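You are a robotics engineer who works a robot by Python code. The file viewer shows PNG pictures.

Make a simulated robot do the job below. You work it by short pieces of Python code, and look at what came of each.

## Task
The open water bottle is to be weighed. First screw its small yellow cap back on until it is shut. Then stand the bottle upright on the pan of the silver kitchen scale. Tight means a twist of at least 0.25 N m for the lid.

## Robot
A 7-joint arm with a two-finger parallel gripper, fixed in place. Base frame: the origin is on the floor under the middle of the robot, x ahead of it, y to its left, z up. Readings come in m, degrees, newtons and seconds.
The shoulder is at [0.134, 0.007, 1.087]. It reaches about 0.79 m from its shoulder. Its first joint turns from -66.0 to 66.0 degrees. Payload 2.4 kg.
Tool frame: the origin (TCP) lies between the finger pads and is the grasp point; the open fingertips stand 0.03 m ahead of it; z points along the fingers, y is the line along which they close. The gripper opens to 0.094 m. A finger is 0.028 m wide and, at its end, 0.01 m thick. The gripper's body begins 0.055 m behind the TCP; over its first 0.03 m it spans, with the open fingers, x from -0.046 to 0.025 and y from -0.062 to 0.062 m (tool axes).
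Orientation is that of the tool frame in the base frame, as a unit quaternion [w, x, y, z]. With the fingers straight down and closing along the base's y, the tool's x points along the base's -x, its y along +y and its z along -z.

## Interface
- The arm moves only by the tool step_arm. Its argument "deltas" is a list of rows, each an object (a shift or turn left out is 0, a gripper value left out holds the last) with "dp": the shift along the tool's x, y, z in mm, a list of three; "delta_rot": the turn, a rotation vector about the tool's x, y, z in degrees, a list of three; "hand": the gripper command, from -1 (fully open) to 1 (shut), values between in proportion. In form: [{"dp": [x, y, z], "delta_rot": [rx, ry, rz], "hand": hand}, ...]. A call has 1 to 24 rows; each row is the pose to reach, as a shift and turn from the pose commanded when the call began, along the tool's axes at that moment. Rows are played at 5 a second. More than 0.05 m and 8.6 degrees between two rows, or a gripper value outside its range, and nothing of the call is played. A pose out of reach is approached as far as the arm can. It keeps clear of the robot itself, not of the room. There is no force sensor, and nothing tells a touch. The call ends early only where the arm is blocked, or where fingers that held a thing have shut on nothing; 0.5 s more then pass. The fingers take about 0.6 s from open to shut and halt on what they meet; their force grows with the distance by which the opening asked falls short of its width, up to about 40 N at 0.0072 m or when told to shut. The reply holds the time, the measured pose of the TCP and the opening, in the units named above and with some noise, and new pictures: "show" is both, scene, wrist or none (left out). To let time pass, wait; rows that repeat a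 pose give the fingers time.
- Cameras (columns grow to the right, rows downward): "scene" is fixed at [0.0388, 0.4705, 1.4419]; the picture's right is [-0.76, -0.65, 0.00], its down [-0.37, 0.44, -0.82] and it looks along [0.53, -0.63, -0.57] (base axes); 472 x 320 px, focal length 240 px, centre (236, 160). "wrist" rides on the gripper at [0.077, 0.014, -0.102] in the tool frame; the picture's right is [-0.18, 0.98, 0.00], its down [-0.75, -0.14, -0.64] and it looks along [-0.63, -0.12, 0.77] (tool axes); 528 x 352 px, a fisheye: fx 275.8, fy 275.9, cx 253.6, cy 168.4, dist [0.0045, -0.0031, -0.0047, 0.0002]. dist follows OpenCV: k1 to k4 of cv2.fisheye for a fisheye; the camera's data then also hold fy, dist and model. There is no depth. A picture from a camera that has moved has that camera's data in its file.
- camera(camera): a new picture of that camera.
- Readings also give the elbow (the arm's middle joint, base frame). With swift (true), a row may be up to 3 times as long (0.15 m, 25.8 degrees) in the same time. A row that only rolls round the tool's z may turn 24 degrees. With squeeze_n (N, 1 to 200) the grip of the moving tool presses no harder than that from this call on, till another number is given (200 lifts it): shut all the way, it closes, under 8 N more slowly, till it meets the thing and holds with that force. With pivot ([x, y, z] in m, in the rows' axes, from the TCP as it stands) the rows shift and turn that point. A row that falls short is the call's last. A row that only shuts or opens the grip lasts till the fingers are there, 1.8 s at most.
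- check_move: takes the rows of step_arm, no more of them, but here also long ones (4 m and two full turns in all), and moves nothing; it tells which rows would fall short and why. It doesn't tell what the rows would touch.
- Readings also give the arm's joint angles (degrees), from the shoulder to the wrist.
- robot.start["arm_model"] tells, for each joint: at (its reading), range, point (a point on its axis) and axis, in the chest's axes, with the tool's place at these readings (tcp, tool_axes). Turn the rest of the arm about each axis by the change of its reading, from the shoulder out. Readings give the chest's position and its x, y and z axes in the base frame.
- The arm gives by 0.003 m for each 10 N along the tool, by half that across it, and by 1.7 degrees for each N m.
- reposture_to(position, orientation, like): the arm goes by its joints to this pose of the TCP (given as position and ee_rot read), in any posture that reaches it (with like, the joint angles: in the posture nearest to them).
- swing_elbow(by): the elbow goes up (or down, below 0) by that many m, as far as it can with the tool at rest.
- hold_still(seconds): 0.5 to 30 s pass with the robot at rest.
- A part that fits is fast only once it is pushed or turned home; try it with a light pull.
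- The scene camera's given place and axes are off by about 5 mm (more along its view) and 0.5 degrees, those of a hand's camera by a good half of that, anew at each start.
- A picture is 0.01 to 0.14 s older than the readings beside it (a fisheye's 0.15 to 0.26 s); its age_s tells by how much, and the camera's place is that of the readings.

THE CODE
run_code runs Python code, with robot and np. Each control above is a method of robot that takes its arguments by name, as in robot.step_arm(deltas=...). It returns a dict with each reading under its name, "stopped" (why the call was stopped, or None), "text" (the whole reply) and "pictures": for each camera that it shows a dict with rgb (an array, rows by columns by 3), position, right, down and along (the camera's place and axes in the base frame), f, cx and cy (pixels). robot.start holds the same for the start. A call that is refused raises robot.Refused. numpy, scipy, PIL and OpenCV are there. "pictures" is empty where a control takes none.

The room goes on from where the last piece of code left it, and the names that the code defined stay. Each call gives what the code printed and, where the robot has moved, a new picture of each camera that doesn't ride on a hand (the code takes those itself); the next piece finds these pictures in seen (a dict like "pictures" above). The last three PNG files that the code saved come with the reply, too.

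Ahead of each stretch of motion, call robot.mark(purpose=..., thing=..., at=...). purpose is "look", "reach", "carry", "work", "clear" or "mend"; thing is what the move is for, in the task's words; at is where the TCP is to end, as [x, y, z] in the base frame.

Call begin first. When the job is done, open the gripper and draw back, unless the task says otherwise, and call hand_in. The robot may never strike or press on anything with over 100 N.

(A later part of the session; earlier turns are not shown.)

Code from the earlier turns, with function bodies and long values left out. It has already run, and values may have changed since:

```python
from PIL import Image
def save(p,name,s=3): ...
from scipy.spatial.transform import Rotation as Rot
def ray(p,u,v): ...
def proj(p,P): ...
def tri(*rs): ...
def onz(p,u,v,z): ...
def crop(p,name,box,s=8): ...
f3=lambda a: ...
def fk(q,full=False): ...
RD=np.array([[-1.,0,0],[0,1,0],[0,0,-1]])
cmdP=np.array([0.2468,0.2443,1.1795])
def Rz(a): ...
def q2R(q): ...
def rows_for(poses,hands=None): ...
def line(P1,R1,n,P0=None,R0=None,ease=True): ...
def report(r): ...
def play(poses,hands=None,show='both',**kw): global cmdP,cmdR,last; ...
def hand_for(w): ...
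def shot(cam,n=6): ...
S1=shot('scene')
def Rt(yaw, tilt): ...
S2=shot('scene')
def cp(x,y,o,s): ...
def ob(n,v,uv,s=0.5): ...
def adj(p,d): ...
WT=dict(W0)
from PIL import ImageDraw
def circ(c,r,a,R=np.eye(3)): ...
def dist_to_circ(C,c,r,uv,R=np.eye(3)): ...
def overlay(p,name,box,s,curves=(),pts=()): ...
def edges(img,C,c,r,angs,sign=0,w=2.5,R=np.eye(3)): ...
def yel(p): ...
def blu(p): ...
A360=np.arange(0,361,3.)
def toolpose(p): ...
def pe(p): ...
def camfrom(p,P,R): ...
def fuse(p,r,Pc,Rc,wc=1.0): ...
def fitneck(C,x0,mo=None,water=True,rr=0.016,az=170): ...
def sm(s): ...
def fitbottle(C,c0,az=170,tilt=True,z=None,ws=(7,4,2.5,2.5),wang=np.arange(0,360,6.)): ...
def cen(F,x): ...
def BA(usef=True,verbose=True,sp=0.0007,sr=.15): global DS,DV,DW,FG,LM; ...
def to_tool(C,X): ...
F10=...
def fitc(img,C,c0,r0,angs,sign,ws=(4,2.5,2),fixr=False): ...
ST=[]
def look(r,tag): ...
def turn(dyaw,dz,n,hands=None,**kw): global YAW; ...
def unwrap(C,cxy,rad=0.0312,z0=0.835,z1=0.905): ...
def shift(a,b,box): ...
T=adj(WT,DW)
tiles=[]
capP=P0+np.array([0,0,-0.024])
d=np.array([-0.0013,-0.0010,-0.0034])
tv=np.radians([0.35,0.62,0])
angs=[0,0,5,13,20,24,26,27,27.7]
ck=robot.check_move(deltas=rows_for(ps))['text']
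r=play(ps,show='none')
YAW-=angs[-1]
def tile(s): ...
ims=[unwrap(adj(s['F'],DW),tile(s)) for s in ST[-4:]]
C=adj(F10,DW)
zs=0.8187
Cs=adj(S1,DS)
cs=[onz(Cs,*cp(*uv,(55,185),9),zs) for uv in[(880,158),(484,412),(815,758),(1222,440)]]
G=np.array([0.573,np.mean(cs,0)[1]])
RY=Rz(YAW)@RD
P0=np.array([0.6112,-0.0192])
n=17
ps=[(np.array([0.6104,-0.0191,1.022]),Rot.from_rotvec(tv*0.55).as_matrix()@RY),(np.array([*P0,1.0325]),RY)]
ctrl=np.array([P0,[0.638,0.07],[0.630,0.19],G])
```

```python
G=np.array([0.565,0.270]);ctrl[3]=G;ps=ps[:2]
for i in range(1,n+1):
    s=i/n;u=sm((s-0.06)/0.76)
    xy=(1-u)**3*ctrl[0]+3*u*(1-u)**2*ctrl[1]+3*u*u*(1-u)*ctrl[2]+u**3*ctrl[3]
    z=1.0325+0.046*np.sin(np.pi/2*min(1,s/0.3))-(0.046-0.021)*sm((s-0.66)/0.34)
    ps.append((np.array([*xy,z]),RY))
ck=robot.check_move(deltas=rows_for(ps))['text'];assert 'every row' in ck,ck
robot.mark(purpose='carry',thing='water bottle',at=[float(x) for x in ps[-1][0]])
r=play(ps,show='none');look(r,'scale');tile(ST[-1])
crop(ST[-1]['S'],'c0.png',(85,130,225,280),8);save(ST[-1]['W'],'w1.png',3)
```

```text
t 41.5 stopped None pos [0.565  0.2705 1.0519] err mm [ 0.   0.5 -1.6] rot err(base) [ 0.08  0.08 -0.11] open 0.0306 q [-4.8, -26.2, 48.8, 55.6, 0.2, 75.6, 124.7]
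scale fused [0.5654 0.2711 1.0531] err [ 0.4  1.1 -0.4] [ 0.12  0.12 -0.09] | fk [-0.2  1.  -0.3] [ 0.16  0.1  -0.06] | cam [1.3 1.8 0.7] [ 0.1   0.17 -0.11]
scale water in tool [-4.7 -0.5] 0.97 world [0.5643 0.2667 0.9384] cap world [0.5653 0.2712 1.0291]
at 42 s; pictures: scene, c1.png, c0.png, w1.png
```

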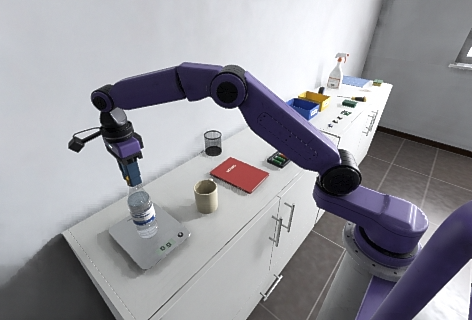

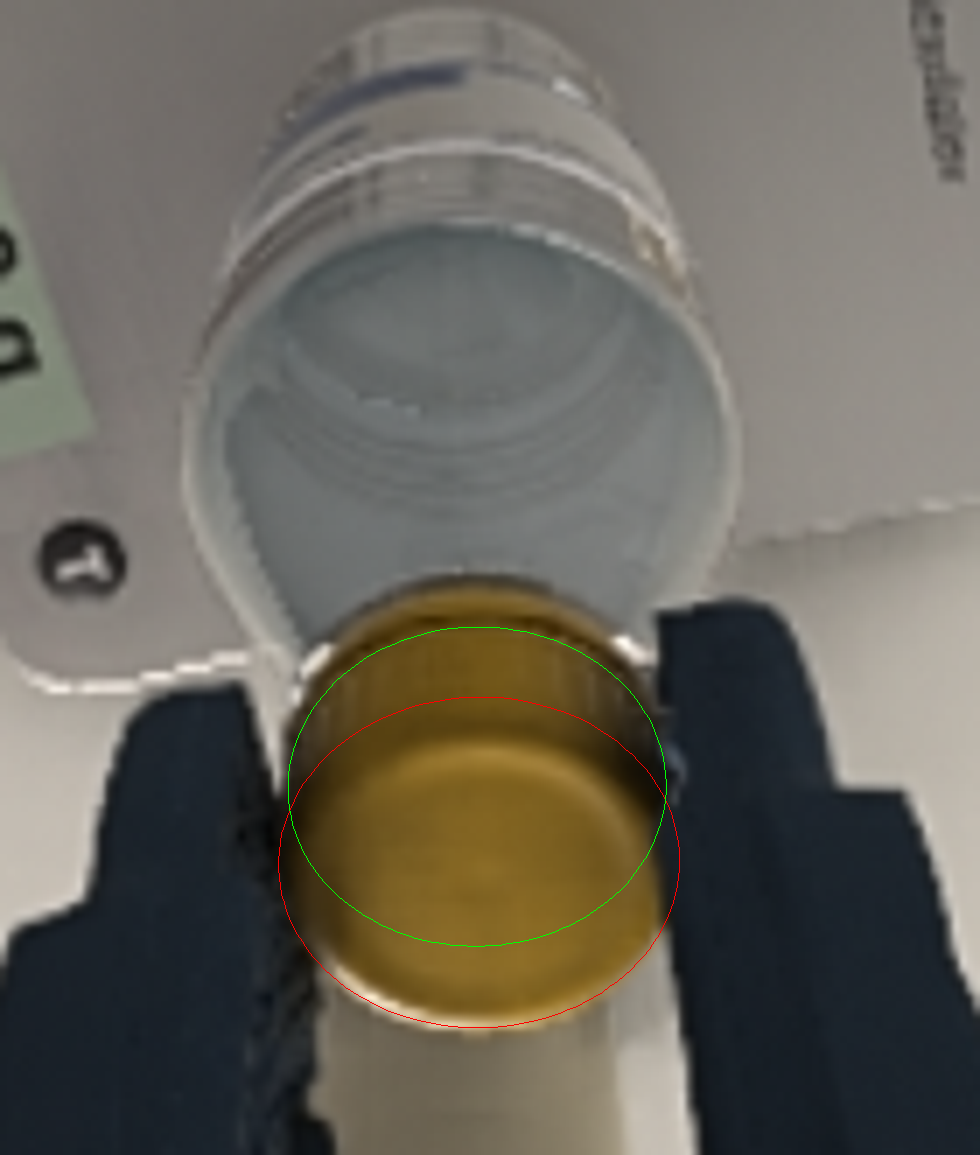

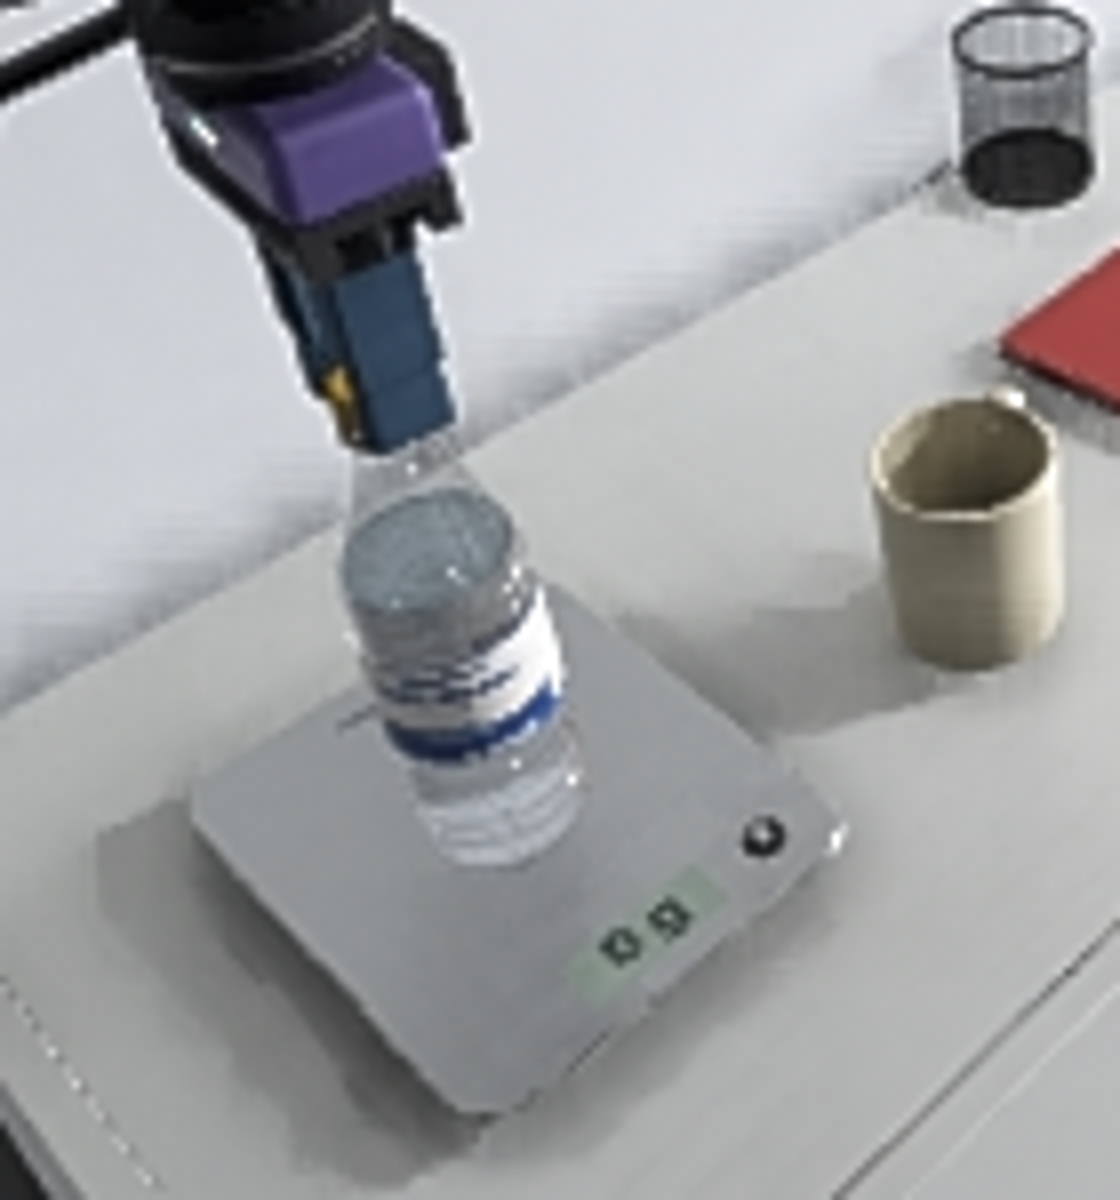

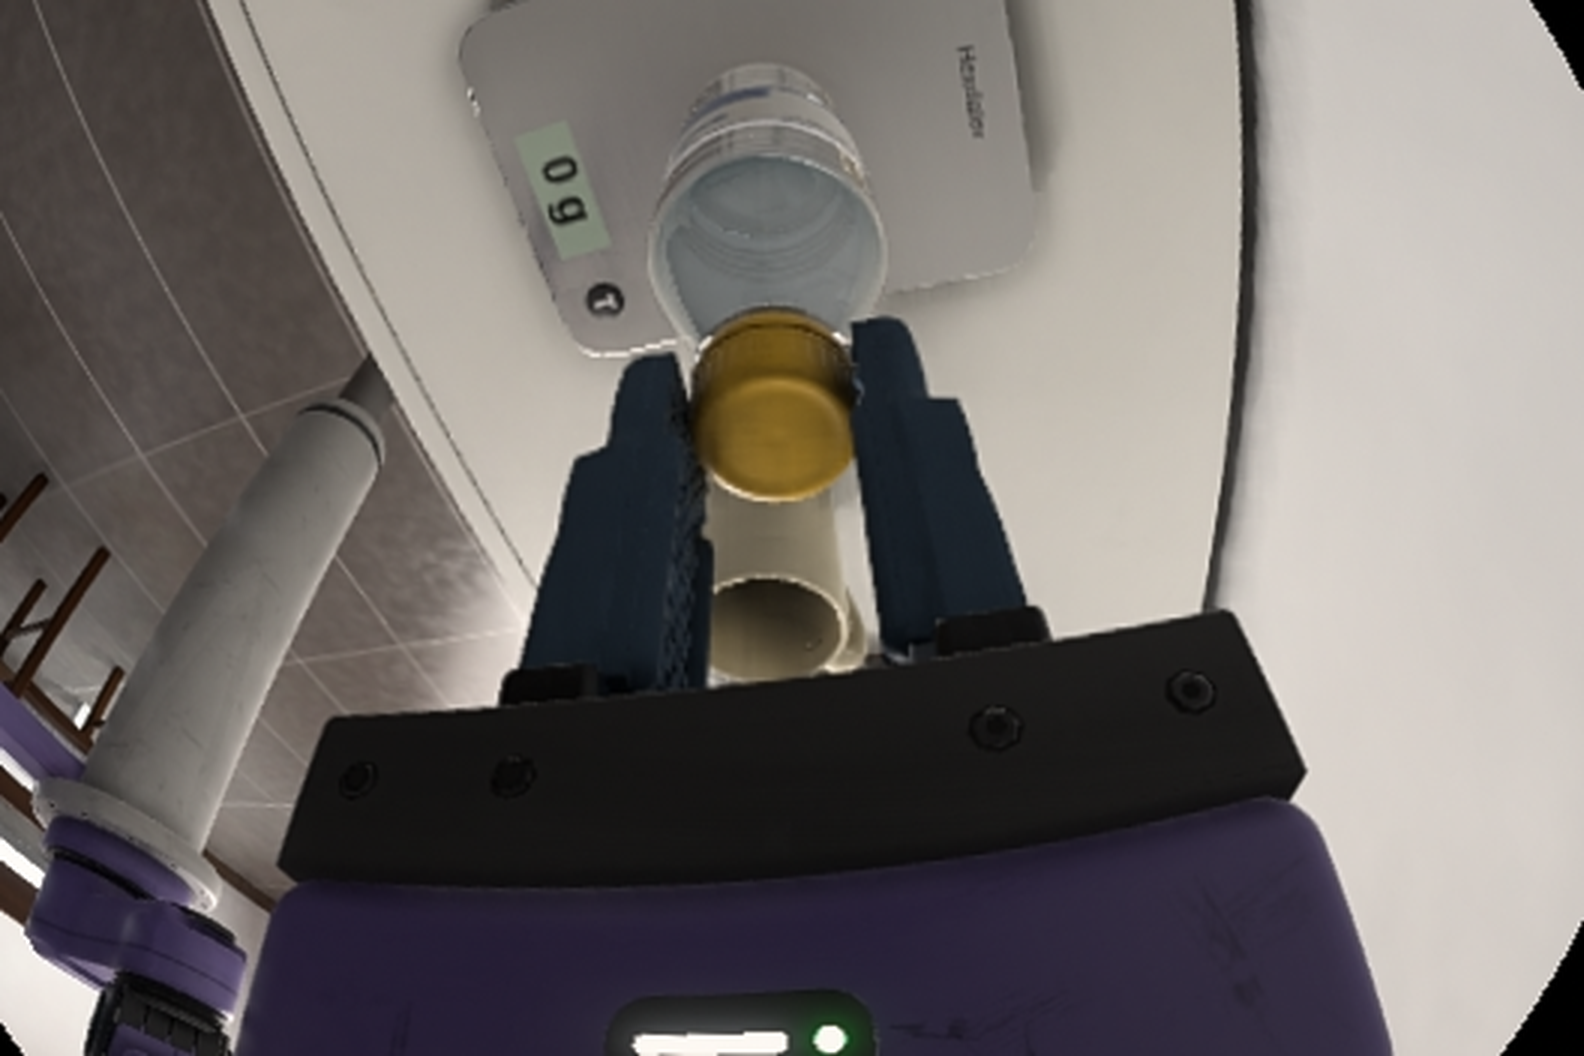

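```python
ps=line(cmdP+[0,0,-0.003],RY,2)
robot.mark(purpose='carry',thing='water bottle',at=[float(x) for x in ps[-1][0]])
r=play(ps,show='none');look(r,'down')
crop(ST[-1]['S'],'c0.png',(85,130,225,280),6)
```

```text
t 42.4 stopped None pos [0.5665 0.2707 1.0506] err mm [1.5 0.7 0.1] rot err(base) [ 0.25  0.07 -0.11] open 0.0306 q [-4.7, -26.3, 48.8, 55.9, 0.2, 75.3, 124.7]
down fused [0.5651 0.2709 1.0514] err [0.1 0.9 0.9] [ 0.16  0.13 -0.1 ] | fk [-0.4  0.7  1.3] [ 0.16  0.1  -0.06] | cam [-0.8  1.3  1.4] [ 0.06  0.21 -0.14]
at 42 s; pictures: scene, w1.png, c1.png, c0.png
```

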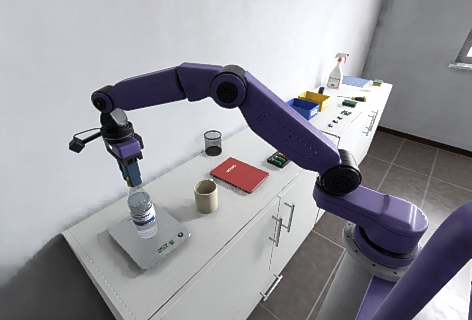

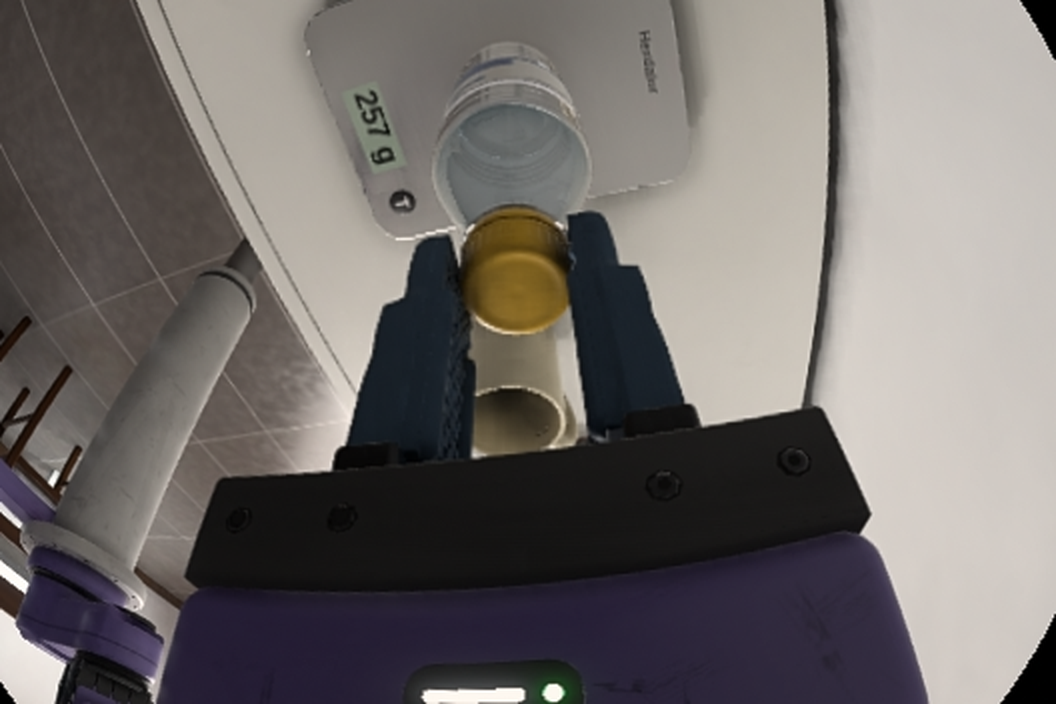

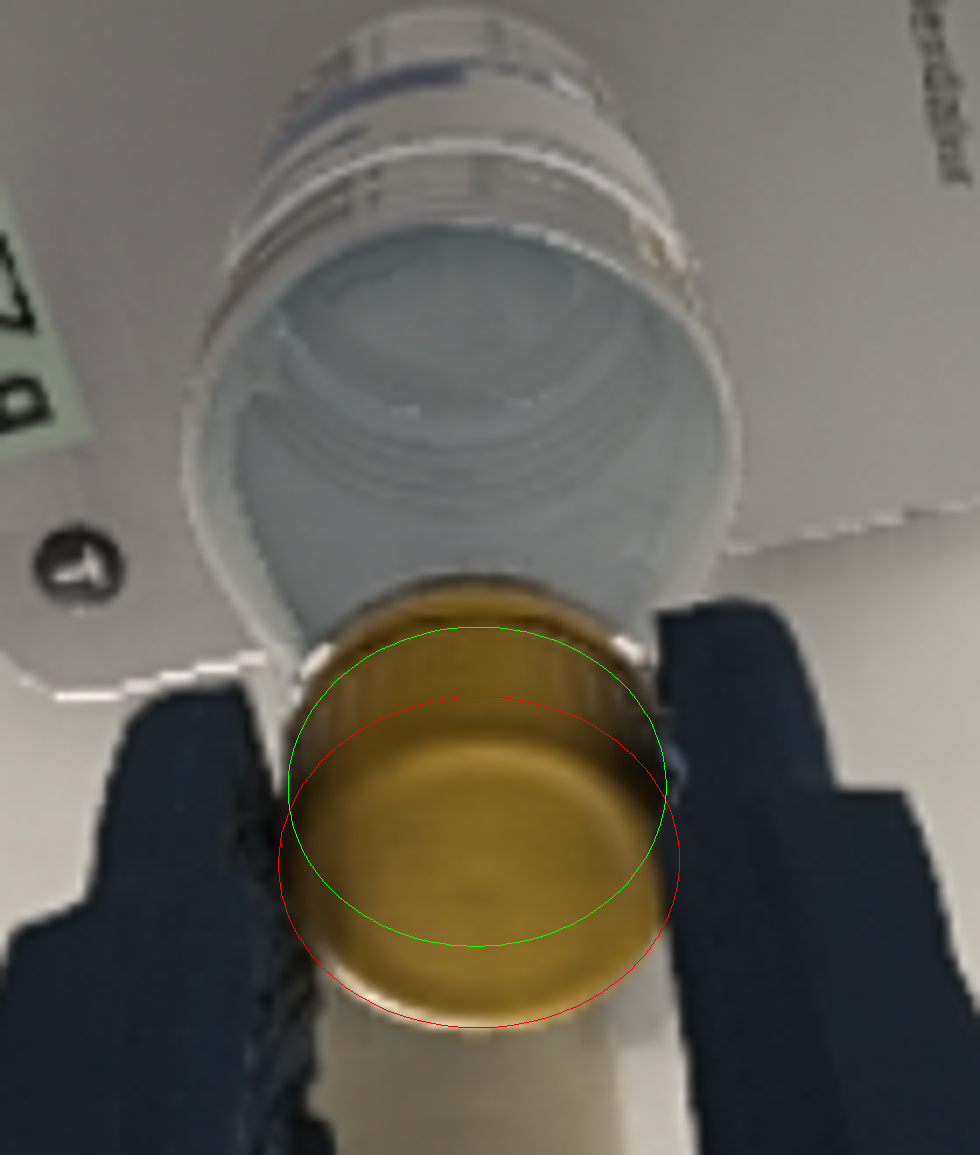

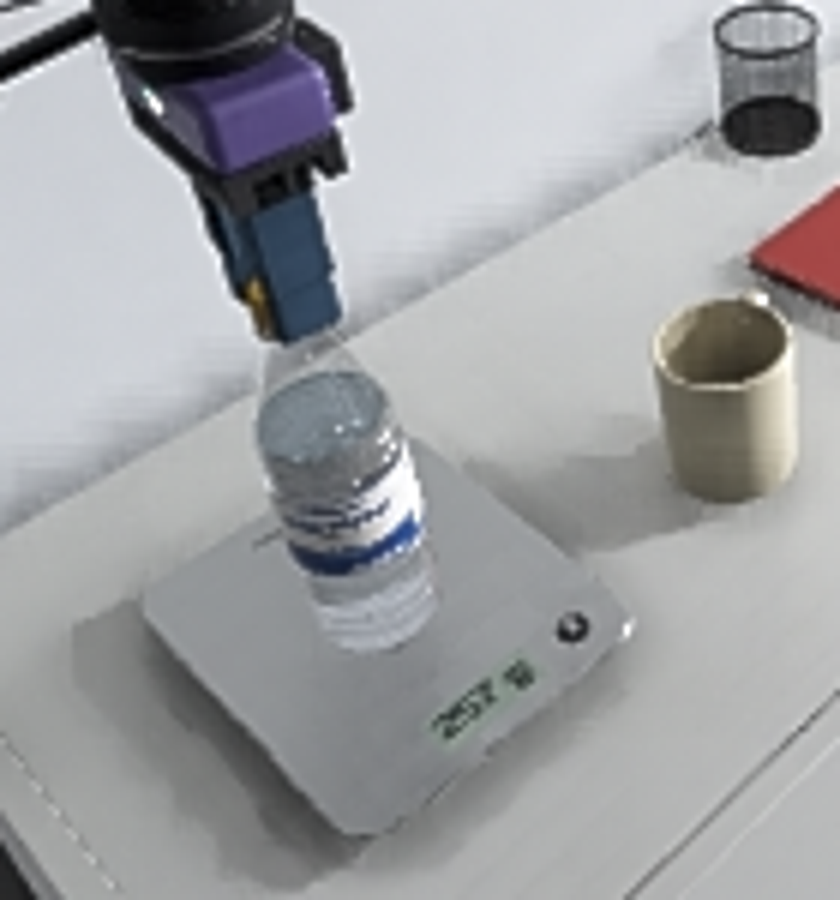

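```python
P0=cmdP.copy();E=np.array([0.49,0.17,1.15]);ps=[(P0,RY)];n=7
for i in range(1,n+1):
    s=i/n
    ps.append((np.array([*(P0[:2]+(E[:2]-P0[:2])*sm((s-0.25)/0.75)),P0[2]+(E[2]-P0[2])*(0.5*np.sin(np.pi/2*s)+0.5*sm(s))]),RY))
hs=[-1]+[None]*n
ck=robot.check_move(deltas=rows_for(ps))['text'];assert 'every row' in ck,ck
robot.mark(purpose='clear',thing='water bottle',at=[float(x) for x in E])
r=play(ps,hands=hs,show='none')
SE=shot('scene');WE=shot('wrist');crop(SE,'c0.png',(85,150,225,280),8);save(WE,'w1.png',2)
a=np.hstack([S2['rgb'][90:290,90:320],SE['rgb'][90:290,90:320]]);Image.fromarray(a).resize((1380,600),Image.BICUBIC).save('u.png')
```

```text
t 45.0 stopped None pos [0.4888 0.171  1.15  ] err mm [-1.2  1.   0. ] rot err(base) [ 0.32 -0.01 -0.11] open 0.0938 q [4.4, -31.3, 21.3, 81.7, 0.2, 76.9, 120.6]
at 45 s; pictures: scene, c0.png, w1.png, u.png
```

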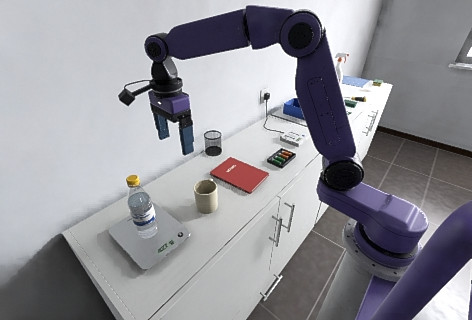

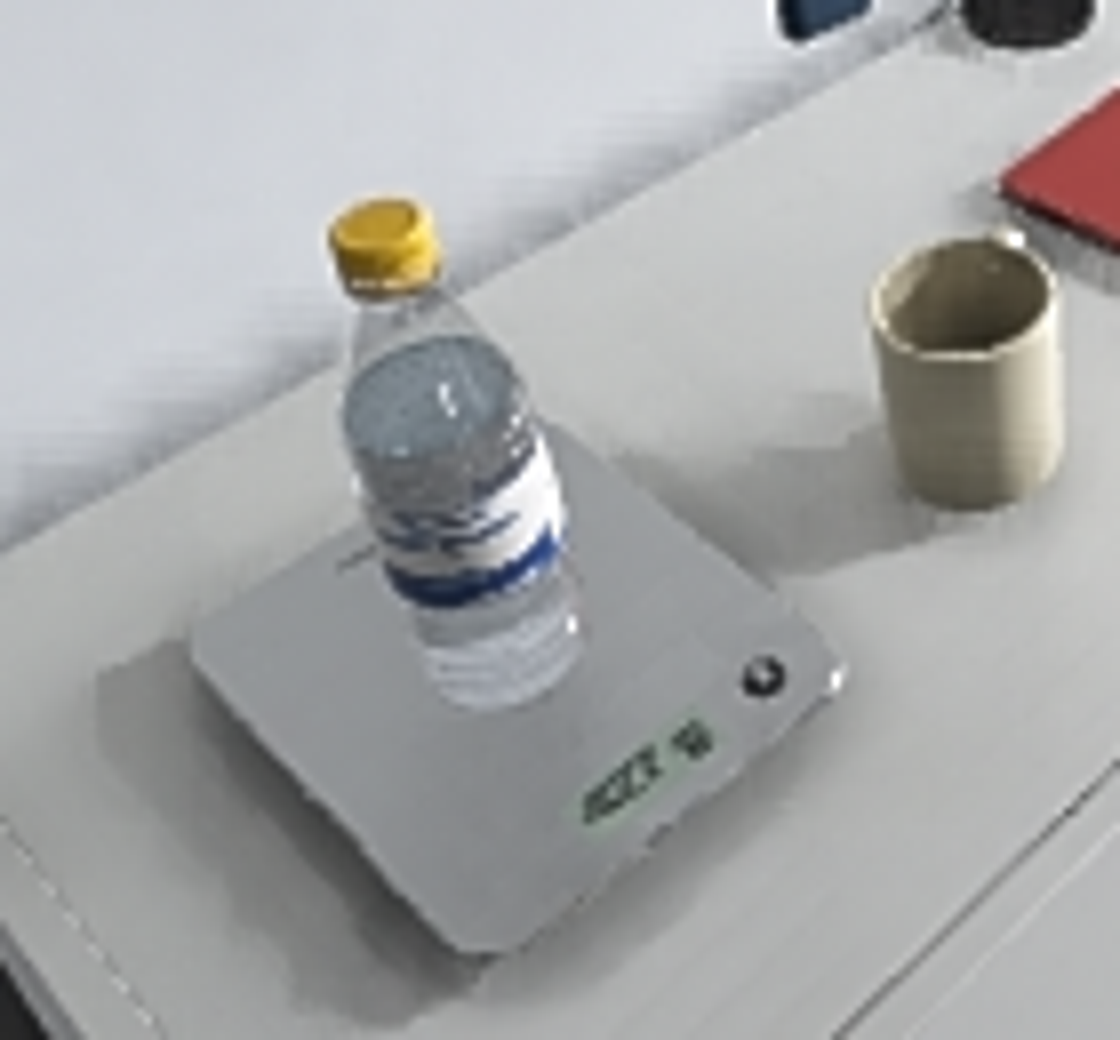

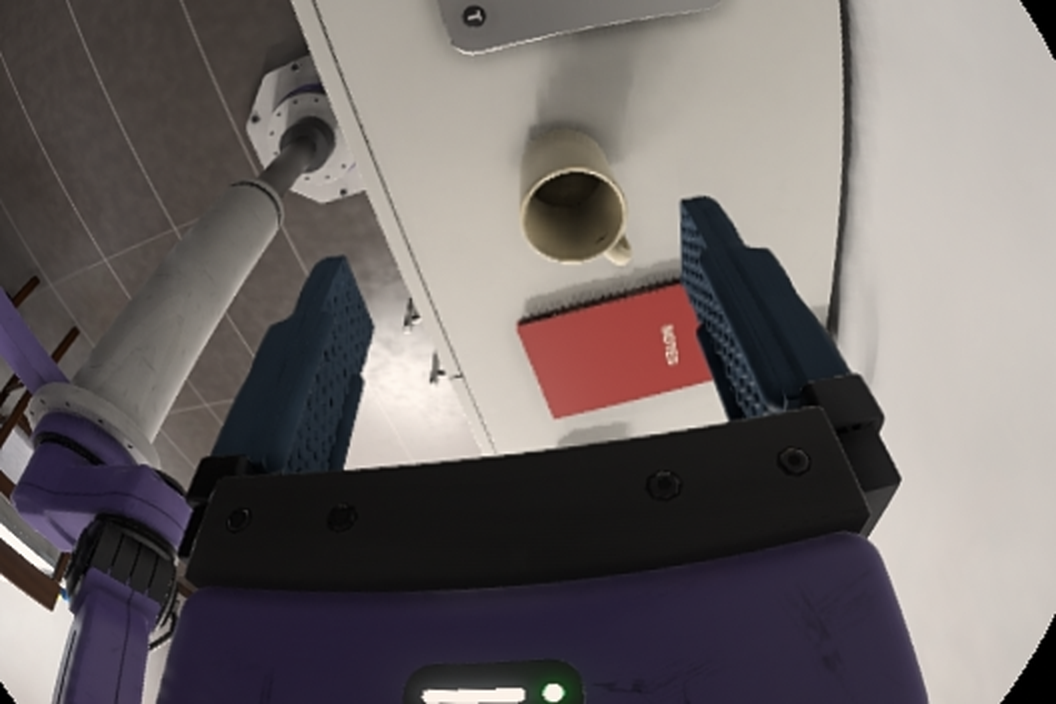

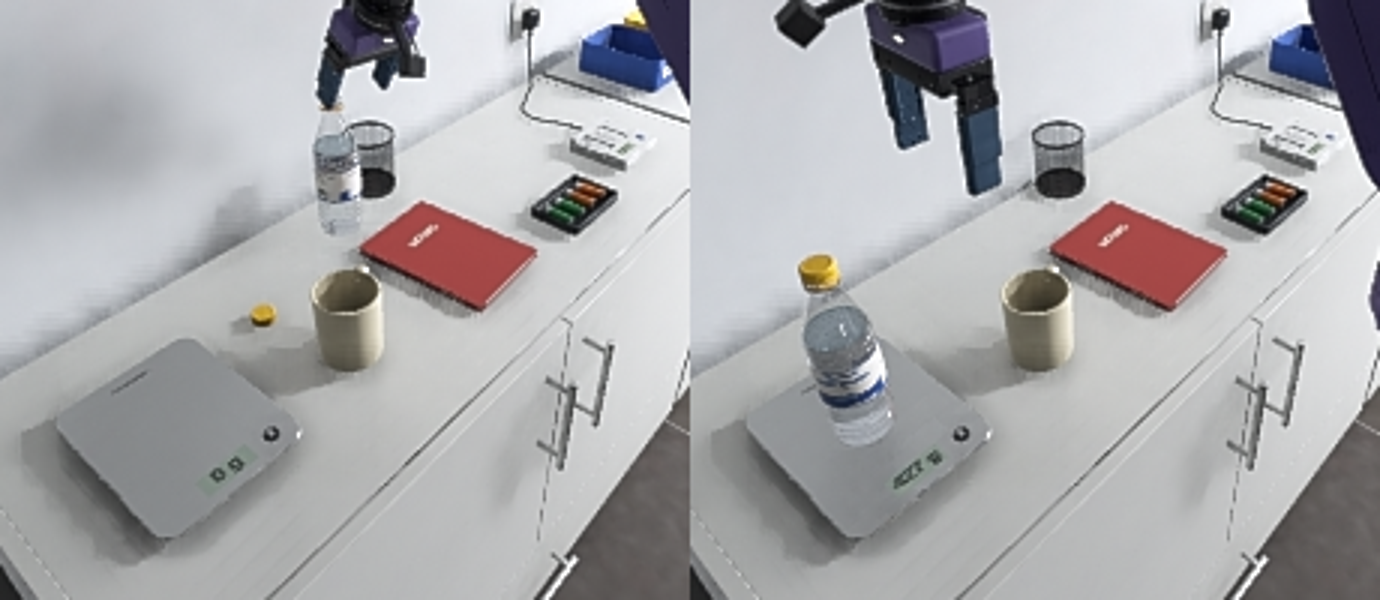

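Request:
hand_in()

```text
Handed in.
```

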